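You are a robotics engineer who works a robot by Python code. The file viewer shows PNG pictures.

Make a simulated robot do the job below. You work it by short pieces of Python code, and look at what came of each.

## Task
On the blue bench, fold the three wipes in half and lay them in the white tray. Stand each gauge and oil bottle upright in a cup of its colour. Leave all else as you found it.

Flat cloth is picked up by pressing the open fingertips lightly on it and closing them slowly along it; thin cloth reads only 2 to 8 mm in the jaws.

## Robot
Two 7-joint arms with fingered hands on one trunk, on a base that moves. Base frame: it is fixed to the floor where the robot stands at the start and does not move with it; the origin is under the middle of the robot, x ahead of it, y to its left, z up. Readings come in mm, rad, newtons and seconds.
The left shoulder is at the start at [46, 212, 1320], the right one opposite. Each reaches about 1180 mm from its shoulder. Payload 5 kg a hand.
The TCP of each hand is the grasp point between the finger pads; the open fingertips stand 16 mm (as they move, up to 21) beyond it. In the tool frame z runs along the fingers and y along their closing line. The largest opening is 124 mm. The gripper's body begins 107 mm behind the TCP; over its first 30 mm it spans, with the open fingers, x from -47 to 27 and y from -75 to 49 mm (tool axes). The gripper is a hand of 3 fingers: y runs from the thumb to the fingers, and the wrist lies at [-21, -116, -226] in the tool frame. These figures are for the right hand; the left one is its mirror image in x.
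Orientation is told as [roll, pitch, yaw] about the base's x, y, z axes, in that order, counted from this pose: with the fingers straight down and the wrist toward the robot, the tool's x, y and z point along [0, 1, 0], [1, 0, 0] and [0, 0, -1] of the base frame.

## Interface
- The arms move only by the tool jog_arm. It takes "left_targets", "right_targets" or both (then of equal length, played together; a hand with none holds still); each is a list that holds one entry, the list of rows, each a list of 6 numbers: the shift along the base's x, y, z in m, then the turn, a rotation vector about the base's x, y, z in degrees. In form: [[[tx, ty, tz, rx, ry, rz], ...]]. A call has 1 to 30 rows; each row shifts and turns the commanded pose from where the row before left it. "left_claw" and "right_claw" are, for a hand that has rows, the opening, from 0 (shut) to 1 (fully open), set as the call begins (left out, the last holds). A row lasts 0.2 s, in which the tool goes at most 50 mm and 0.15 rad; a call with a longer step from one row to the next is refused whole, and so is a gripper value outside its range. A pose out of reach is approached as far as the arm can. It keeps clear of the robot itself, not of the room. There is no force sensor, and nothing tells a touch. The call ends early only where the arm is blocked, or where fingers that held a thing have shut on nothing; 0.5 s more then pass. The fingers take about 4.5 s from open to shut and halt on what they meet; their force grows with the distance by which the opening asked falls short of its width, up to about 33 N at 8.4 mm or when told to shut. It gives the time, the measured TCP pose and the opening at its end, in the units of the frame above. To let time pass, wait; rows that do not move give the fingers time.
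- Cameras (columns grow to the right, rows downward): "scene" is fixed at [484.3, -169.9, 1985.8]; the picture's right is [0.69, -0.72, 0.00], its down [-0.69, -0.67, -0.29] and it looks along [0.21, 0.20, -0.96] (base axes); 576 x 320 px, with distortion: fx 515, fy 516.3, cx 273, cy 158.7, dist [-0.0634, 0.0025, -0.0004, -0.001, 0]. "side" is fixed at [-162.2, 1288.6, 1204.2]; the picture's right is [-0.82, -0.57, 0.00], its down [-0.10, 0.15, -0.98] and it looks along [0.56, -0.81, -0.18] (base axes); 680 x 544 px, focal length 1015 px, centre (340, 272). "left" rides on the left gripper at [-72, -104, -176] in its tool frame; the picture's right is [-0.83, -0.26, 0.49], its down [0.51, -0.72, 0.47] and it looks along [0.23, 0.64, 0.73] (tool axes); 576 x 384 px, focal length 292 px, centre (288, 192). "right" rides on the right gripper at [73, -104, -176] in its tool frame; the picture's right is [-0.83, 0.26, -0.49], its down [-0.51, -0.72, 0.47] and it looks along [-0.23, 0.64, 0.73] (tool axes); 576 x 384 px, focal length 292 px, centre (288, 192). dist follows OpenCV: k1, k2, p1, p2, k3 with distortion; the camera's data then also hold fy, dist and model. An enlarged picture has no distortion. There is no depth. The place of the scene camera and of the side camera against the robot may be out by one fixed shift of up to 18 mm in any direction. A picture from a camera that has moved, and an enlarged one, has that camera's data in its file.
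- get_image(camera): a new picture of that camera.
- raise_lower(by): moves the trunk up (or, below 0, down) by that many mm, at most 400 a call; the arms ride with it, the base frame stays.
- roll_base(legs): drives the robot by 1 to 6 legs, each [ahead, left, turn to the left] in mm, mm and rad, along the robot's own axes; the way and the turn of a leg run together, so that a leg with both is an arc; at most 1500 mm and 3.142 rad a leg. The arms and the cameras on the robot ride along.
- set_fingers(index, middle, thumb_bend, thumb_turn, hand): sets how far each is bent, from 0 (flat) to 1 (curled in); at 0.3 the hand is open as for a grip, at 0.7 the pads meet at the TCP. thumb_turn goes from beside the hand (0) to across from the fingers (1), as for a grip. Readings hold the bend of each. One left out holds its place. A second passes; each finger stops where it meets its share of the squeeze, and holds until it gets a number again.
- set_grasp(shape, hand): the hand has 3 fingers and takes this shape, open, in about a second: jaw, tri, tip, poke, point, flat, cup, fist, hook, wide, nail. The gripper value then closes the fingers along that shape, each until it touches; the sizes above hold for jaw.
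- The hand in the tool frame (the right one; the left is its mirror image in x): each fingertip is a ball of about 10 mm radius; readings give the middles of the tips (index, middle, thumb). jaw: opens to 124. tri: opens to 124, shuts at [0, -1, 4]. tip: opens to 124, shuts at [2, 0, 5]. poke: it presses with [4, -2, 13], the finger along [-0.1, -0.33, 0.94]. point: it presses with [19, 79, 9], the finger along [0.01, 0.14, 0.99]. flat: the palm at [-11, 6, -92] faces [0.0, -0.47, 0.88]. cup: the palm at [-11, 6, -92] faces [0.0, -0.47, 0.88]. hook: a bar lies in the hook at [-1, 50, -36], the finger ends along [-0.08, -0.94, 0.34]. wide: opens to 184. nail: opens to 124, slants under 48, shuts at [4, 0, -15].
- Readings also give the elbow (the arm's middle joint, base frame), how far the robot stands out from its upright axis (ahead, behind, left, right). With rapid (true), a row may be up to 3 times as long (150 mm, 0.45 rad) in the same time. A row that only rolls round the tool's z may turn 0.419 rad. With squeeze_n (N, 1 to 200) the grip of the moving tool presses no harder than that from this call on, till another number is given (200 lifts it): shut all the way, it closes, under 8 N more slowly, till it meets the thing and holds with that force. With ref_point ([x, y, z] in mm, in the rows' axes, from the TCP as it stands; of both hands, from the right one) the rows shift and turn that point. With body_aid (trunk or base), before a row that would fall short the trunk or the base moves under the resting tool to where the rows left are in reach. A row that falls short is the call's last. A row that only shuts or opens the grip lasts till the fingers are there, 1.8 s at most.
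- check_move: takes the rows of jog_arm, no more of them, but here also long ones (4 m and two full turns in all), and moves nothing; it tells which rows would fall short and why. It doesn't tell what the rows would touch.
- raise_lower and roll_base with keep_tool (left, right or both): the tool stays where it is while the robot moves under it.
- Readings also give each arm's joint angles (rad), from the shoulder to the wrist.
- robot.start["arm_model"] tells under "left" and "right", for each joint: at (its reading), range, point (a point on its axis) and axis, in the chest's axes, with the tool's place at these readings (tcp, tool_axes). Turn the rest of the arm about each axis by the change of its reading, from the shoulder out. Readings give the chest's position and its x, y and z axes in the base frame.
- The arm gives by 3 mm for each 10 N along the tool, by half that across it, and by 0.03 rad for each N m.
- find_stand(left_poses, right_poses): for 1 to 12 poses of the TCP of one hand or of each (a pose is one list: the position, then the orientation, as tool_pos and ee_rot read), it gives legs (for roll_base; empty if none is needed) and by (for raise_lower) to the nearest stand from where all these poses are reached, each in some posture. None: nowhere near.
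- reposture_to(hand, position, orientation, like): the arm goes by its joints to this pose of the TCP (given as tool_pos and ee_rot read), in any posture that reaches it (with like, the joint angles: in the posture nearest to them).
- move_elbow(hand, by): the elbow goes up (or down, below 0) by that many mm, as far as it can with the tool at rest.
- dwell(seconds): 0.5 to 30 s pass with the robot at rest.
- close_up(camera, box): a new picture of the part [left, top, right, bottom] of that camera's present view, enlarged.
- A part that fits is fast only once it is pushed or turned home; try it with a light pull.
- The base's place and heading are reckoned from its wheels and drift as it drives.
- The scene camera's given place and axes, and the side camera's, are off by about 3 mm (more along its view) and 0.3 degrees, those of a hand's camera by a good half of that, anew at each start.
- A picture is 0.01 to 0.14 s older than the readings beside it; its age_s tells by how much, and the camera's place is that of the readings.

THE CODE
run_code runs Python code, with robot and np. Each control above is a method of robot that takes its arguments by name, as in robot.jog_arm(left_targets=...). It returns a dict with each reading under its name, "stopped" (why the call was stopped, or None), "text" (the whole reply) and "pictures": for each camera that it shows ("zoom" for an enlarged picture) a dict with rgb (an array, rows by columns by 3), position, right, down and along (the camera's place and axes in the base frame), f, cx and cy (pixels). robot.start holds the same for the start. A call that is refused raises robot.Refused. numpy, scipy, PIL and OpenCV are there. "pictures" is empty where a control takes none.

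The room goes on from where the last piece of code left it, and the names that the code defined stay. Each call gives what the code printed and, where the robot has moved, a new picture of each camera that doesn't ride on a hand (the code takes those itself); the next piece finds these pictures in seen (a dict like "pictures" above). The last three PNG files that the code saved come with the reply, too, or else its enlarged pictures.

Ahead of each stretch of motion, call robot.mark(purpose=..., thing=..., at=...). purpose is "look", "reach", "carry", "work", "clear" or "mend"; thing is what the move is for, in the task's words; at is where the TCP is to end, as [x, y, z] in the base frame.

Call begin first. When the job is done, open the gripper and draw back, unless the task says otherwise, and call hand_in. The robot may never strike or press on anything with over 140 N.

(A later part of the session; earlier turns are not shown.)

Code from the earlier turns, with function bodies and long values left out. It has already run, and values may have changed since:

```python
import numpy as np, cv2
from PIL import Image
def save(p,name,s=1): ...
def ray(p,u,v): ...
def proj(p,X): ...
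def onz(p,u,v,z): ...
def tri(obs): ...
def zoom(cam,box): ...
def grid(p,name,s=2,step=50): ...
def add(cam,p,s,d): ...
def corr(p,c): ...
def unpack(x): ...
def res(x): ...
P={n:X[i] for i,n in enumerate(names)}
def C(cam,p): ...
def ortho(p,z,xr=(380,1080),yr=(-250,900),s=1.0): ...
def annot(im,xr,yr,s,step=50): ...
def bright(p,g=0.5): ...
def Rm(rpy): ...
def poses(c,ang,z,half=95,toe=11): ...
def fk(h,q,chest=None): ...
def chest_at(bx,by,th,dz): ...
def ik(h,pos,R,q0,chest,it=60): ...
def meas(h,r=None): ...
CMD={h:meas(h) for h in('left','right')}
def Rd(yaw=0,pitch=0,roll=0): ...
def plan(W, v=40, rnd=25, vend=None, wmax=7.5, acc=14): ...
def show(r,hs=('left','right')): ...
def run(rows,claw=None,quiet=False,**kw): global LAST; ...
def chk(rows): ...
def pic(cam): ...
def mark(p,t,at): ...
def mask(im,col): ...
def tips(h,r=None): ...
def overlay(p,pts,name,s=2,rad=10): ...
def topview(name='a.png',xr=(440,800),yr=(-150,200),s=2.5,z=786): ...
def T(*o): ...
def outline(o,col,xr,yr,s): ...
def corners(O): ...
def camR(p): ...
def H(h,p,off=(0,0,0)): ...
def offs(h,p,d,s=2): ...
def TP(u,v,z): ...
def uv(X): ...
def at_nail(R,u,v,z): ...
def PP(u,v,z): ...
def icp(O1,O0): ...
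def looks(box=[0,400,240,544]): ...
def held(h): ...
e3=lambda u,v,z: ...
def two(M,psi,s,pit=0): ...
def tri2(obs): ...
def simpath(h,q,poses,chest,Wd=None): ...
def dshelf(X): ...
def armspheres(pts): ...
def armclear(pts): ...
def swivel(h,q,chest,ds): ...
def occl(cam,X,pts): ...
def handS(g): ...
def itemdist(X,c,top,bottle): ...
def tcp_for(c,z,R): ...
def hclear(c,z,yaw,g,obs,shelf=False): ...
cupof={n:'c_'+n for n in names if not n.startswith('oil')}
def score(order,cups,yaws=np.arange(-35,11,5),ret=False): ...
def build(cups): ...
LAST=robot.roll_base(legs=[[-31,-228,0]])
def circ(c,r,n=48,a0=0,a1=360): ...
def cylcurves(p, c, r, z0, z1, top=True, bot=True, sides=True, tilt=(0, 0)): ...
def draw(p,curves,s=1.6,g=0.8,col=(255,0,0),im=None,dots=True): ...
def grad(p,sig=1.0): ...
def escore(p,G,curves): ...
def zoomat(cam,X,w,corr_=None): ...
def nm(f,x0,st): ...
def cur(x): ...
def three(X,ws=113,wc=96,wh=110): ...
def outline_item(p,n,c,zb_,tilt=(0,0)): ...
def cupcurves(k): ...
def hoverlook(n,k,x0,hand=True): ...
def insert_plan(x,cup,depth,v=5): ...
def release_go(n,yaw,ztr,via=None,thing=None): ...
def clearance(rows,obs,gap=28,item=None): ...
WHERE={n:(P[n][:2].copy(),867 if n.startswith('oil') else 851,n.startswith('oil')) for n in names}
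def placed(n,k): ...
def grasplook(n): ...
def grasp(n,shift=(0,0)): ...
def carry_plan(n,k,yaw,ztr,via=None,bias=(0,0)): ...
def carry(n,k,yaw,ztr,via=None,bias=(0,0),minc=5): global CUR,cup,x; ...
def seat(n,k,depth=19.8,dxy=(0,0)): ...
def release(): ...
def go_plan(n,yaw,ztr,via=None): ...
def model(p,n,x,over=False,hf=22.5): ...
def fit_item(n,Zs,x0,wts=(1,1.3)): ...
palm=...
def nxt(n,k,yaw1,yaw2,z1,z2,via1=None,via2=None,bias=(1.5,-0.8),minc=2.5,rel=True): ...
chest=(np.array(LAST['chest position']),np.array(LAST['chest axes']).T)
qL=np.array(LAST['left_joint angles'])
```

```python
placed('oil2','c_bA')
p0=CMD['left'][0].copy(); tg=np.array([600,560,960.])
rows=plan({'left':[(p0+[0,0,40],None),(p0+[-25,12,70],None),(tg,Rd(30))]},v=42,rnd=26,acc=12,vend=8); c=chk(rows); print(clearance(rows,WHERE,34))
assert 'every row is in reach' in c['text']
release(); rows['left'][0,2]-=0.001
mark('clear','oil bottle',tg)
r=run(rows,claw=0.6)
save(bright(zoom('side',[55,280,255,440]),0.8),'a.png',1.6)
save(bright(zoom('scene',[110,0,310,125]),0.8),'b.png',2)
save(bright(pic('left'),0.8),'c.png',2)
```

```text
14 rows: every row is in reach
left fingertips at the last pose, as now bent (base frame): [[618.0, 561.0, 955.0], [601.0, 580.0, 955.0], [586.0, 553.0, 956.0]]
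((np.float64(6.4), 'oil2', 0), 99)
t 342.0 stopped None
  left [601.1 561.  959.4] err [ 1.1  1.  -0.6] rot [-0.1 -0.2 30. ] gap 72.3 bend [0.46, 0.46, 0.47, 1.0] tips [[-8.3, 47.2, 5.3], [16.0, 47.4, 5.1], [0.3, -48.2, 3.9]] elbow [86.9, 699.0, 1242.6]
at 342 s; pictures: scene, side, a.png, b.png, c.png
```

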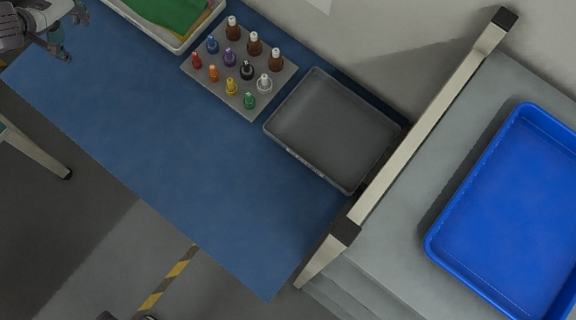

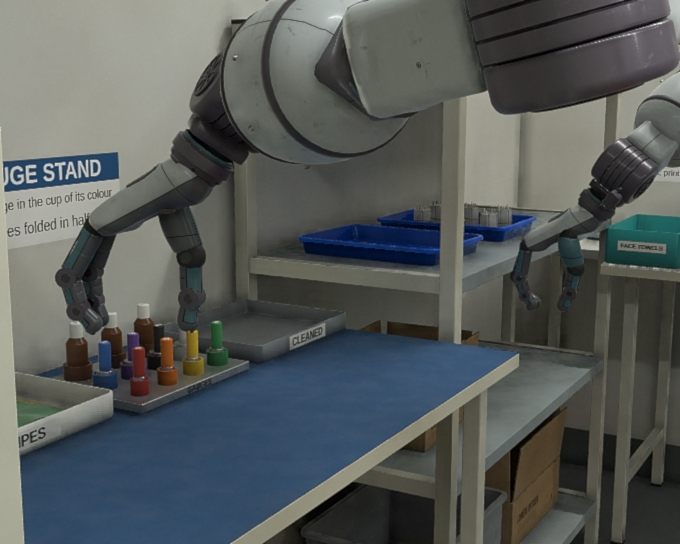

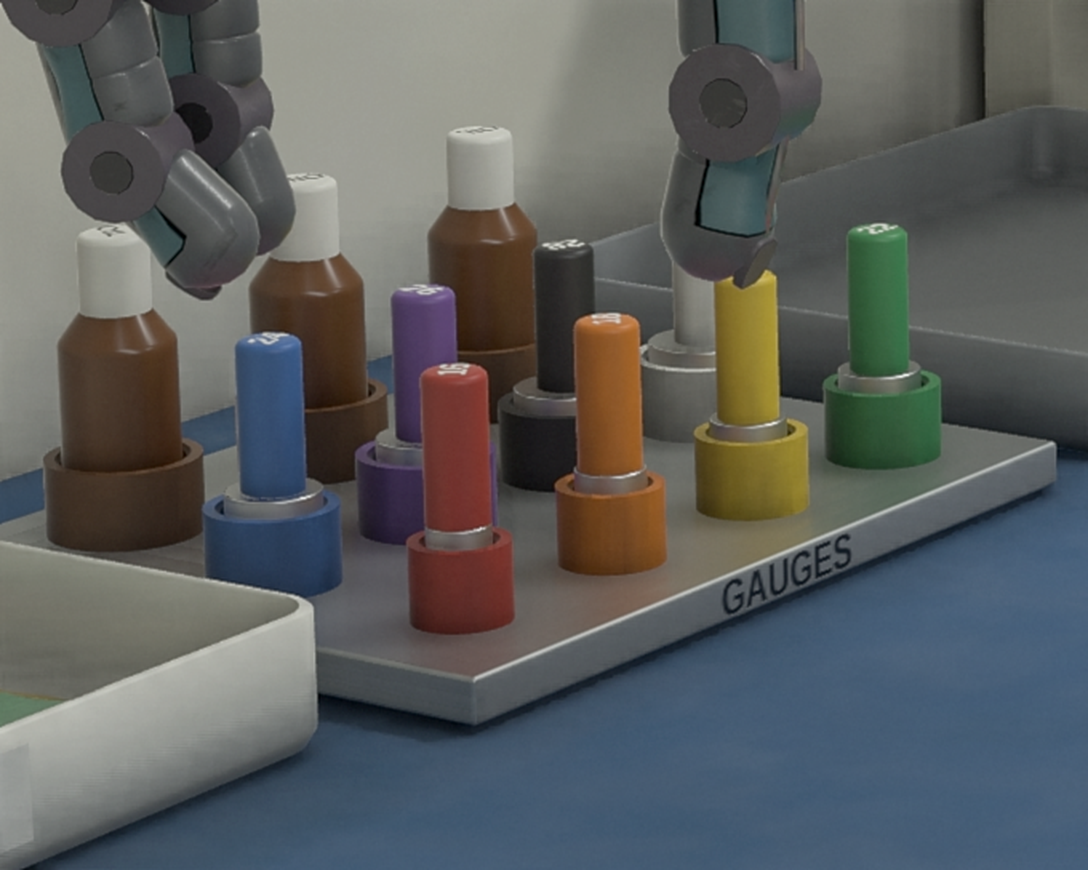

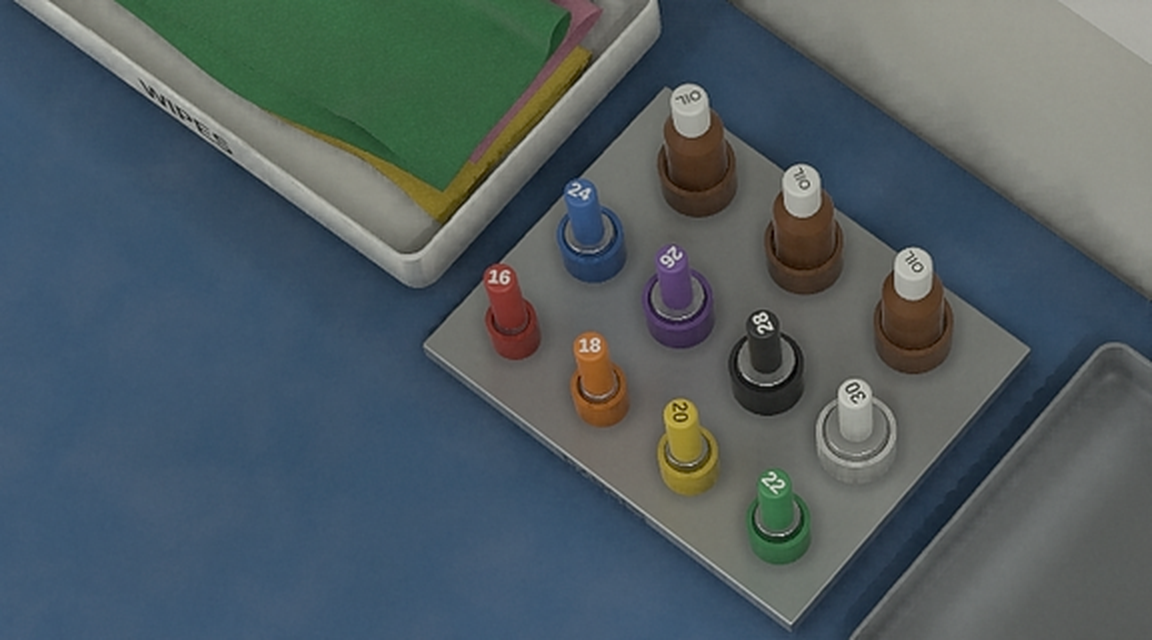

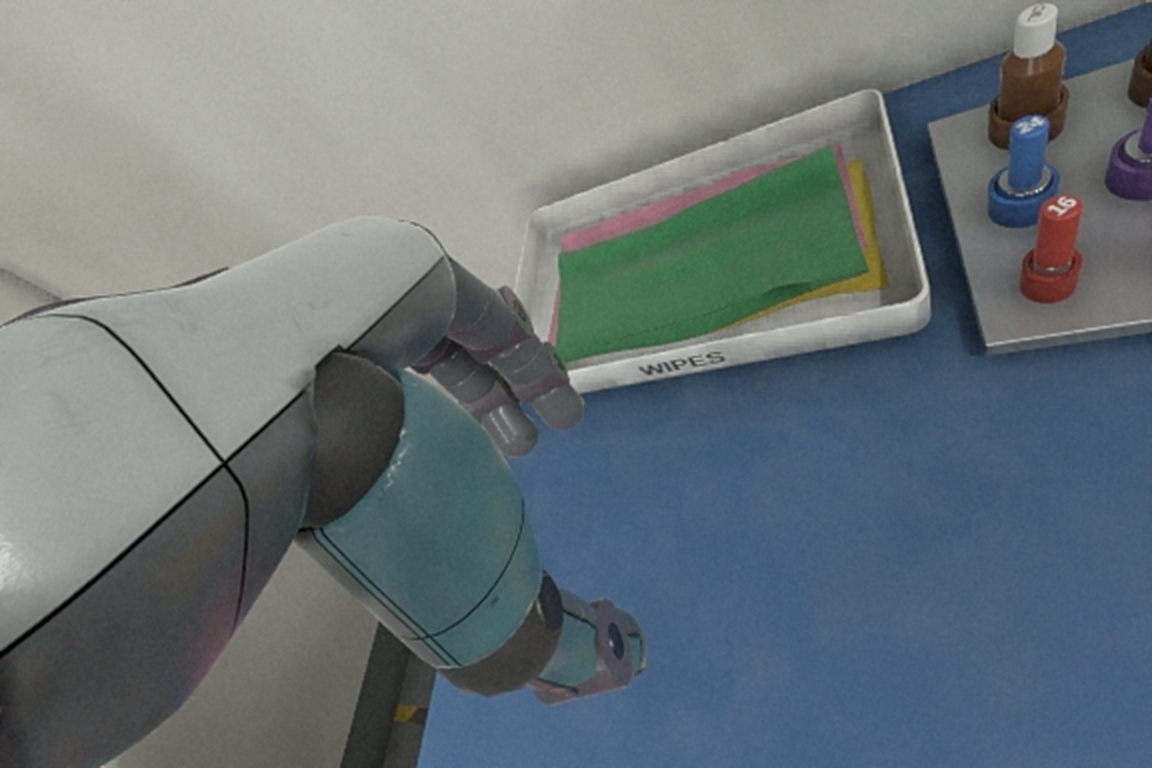

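```python
cupsF=dict(cupof,oil1='c_bC',oil3='c_bB',oil2='c_bA')
for n,k in cupsF.items():
    b=n.startswith('oil'); Z=[zoomat('side',P[k]+[0,0,25],100),zoomat('scene',P[k]+[0,0,20],64)]; Gs=[grad(z,1.3) for z in Z]
    Ht=78 if b else 61.5; rr=9 if b else 7.6
    def cur(z,y):
        c=np.r_[P[k][:2]+y[:2],y[2]]; az=np.degrees(np.arctan2(*(z['position'][:2]-c[:2])[::-1]))
        if z['position'][2]>1500: return [circ(c-[0,0,2],rr-.2,24,az+90,az+270)]
        return cylcurves(z,c[:2],rr,c[2]-14,c[2]-3,False,False,True)+[circ(c-[0,0,.3],rr-2,12,az+120,az+240)]
    so=min((nm(lambda y:-sum(escore(z,G,cur(z,y)) for z,G in zip(Z,Gs)),[0,0,800+Ht+d],[.4,.4,.4]) for d in(-1,0,1)),key=lambda s:s.fun)
    print(n.ljust(7),k.ljust(9),'top off axis',so.x[:2].round(1),'lean',round(float(np.degrees(np.hypot(*so.x[:2])/Ht)),1),'foot z',round(so.x[2]-Ht,1))
a=robot.start['pictures']['scene']['rgb']; b_=pic('scene')['rgb']
Image.fromarray(np.vstack([np.hstack([a,b_]),np.hstack([cv2.absdiff(a,b_)*2,cv2.addWeighted(a,.5,b_,.5,0)])])).save('a.png')
a=robot.start['pictures']['side']['rgb']; b_=pic('side')['rgb']; Image.fromarray(np.hstack([a,b_])).save('b.png')
```

```text
black   c_black   top off axis [ 0.7 -0.5] lean 0.8 foot z 798.5
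white   c_white   top off axis [0.5 0.6] lean 0.7 foot z 799.8
blue    c_blue    top off axis [-1.   0.5] lean 1.0 foot z 800.7
orange  c_orange  top off axis [-0.3  0.4] lean 0.4 foot z 800.2
red     c_red     top off axis [0.1 0.6] lean 0.6 foot z 800.5
yellow  c_yellow  top off axis [0.2 0.8] lean 0.8 foot z 800.7
purple  c_purple  top off axis [-1.4 -0.3] lean 1.3 foot z 800.4
green   c_green   top off axis [ 1.  -0.5] lean 1.0 foot z 799.6
oil1    c_bC      top off axis [-0.1  0.2] lean 0.2 foot z 799.7
oil3    c_bB      top off axis [0.8 0.2] lean 0.6 foot z 799.8
oil2    c_bA      top off axis [ 0.4 -0. ] lean 0.3 foot z 801.1
at 342 s; pictures: a.png, b.png
```

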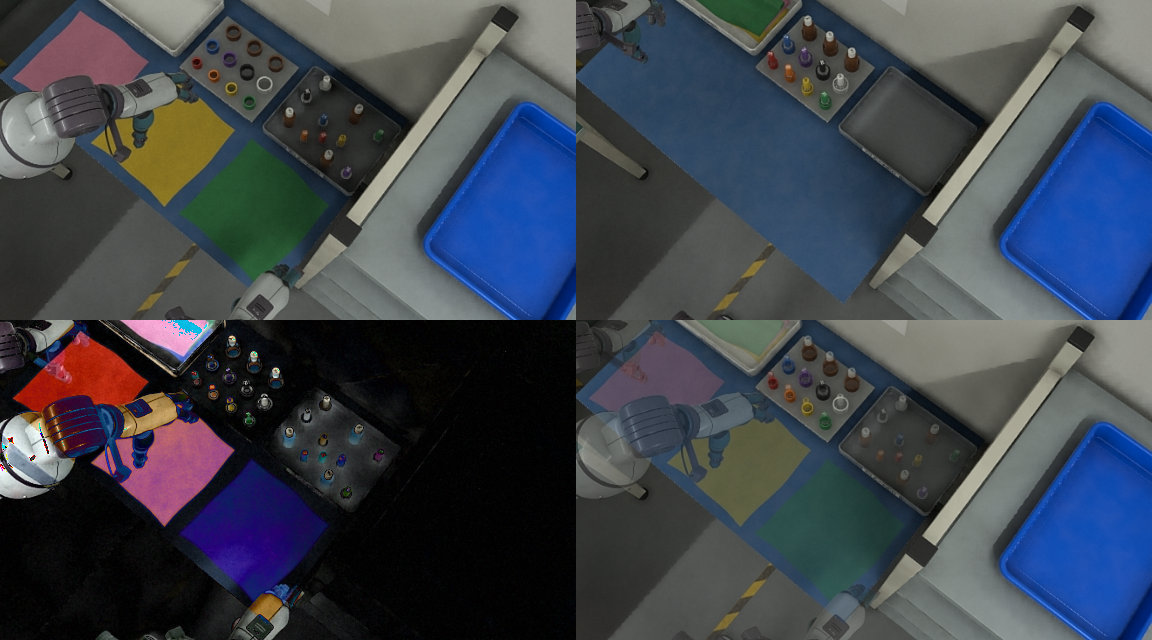

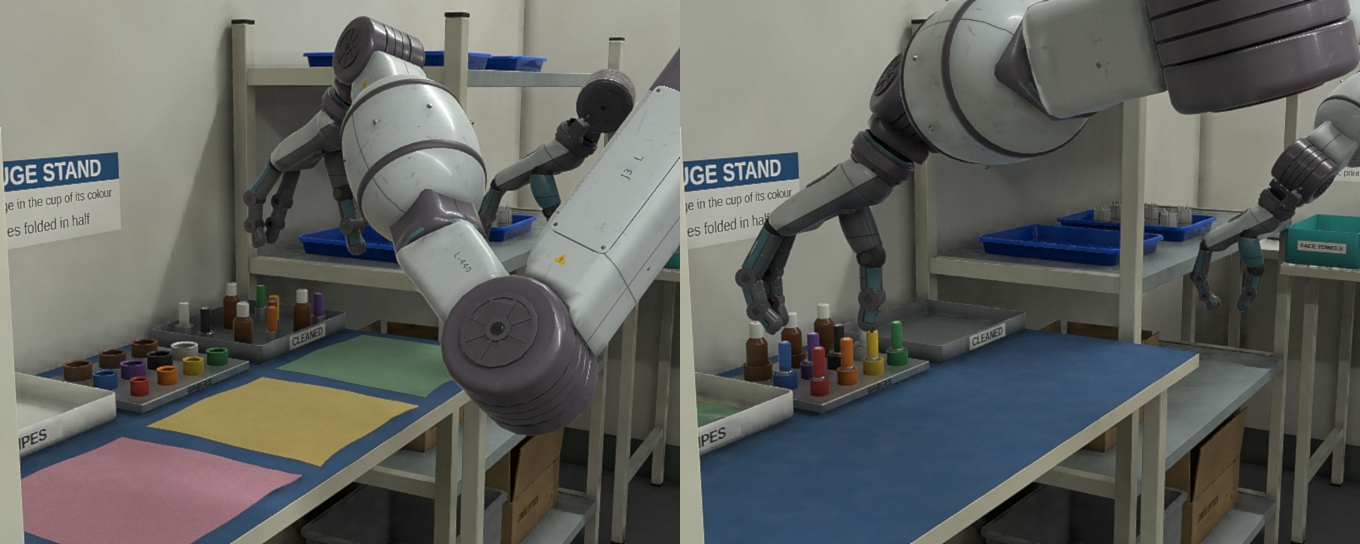

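Request:
hand_in()

```text
Handed in.
```

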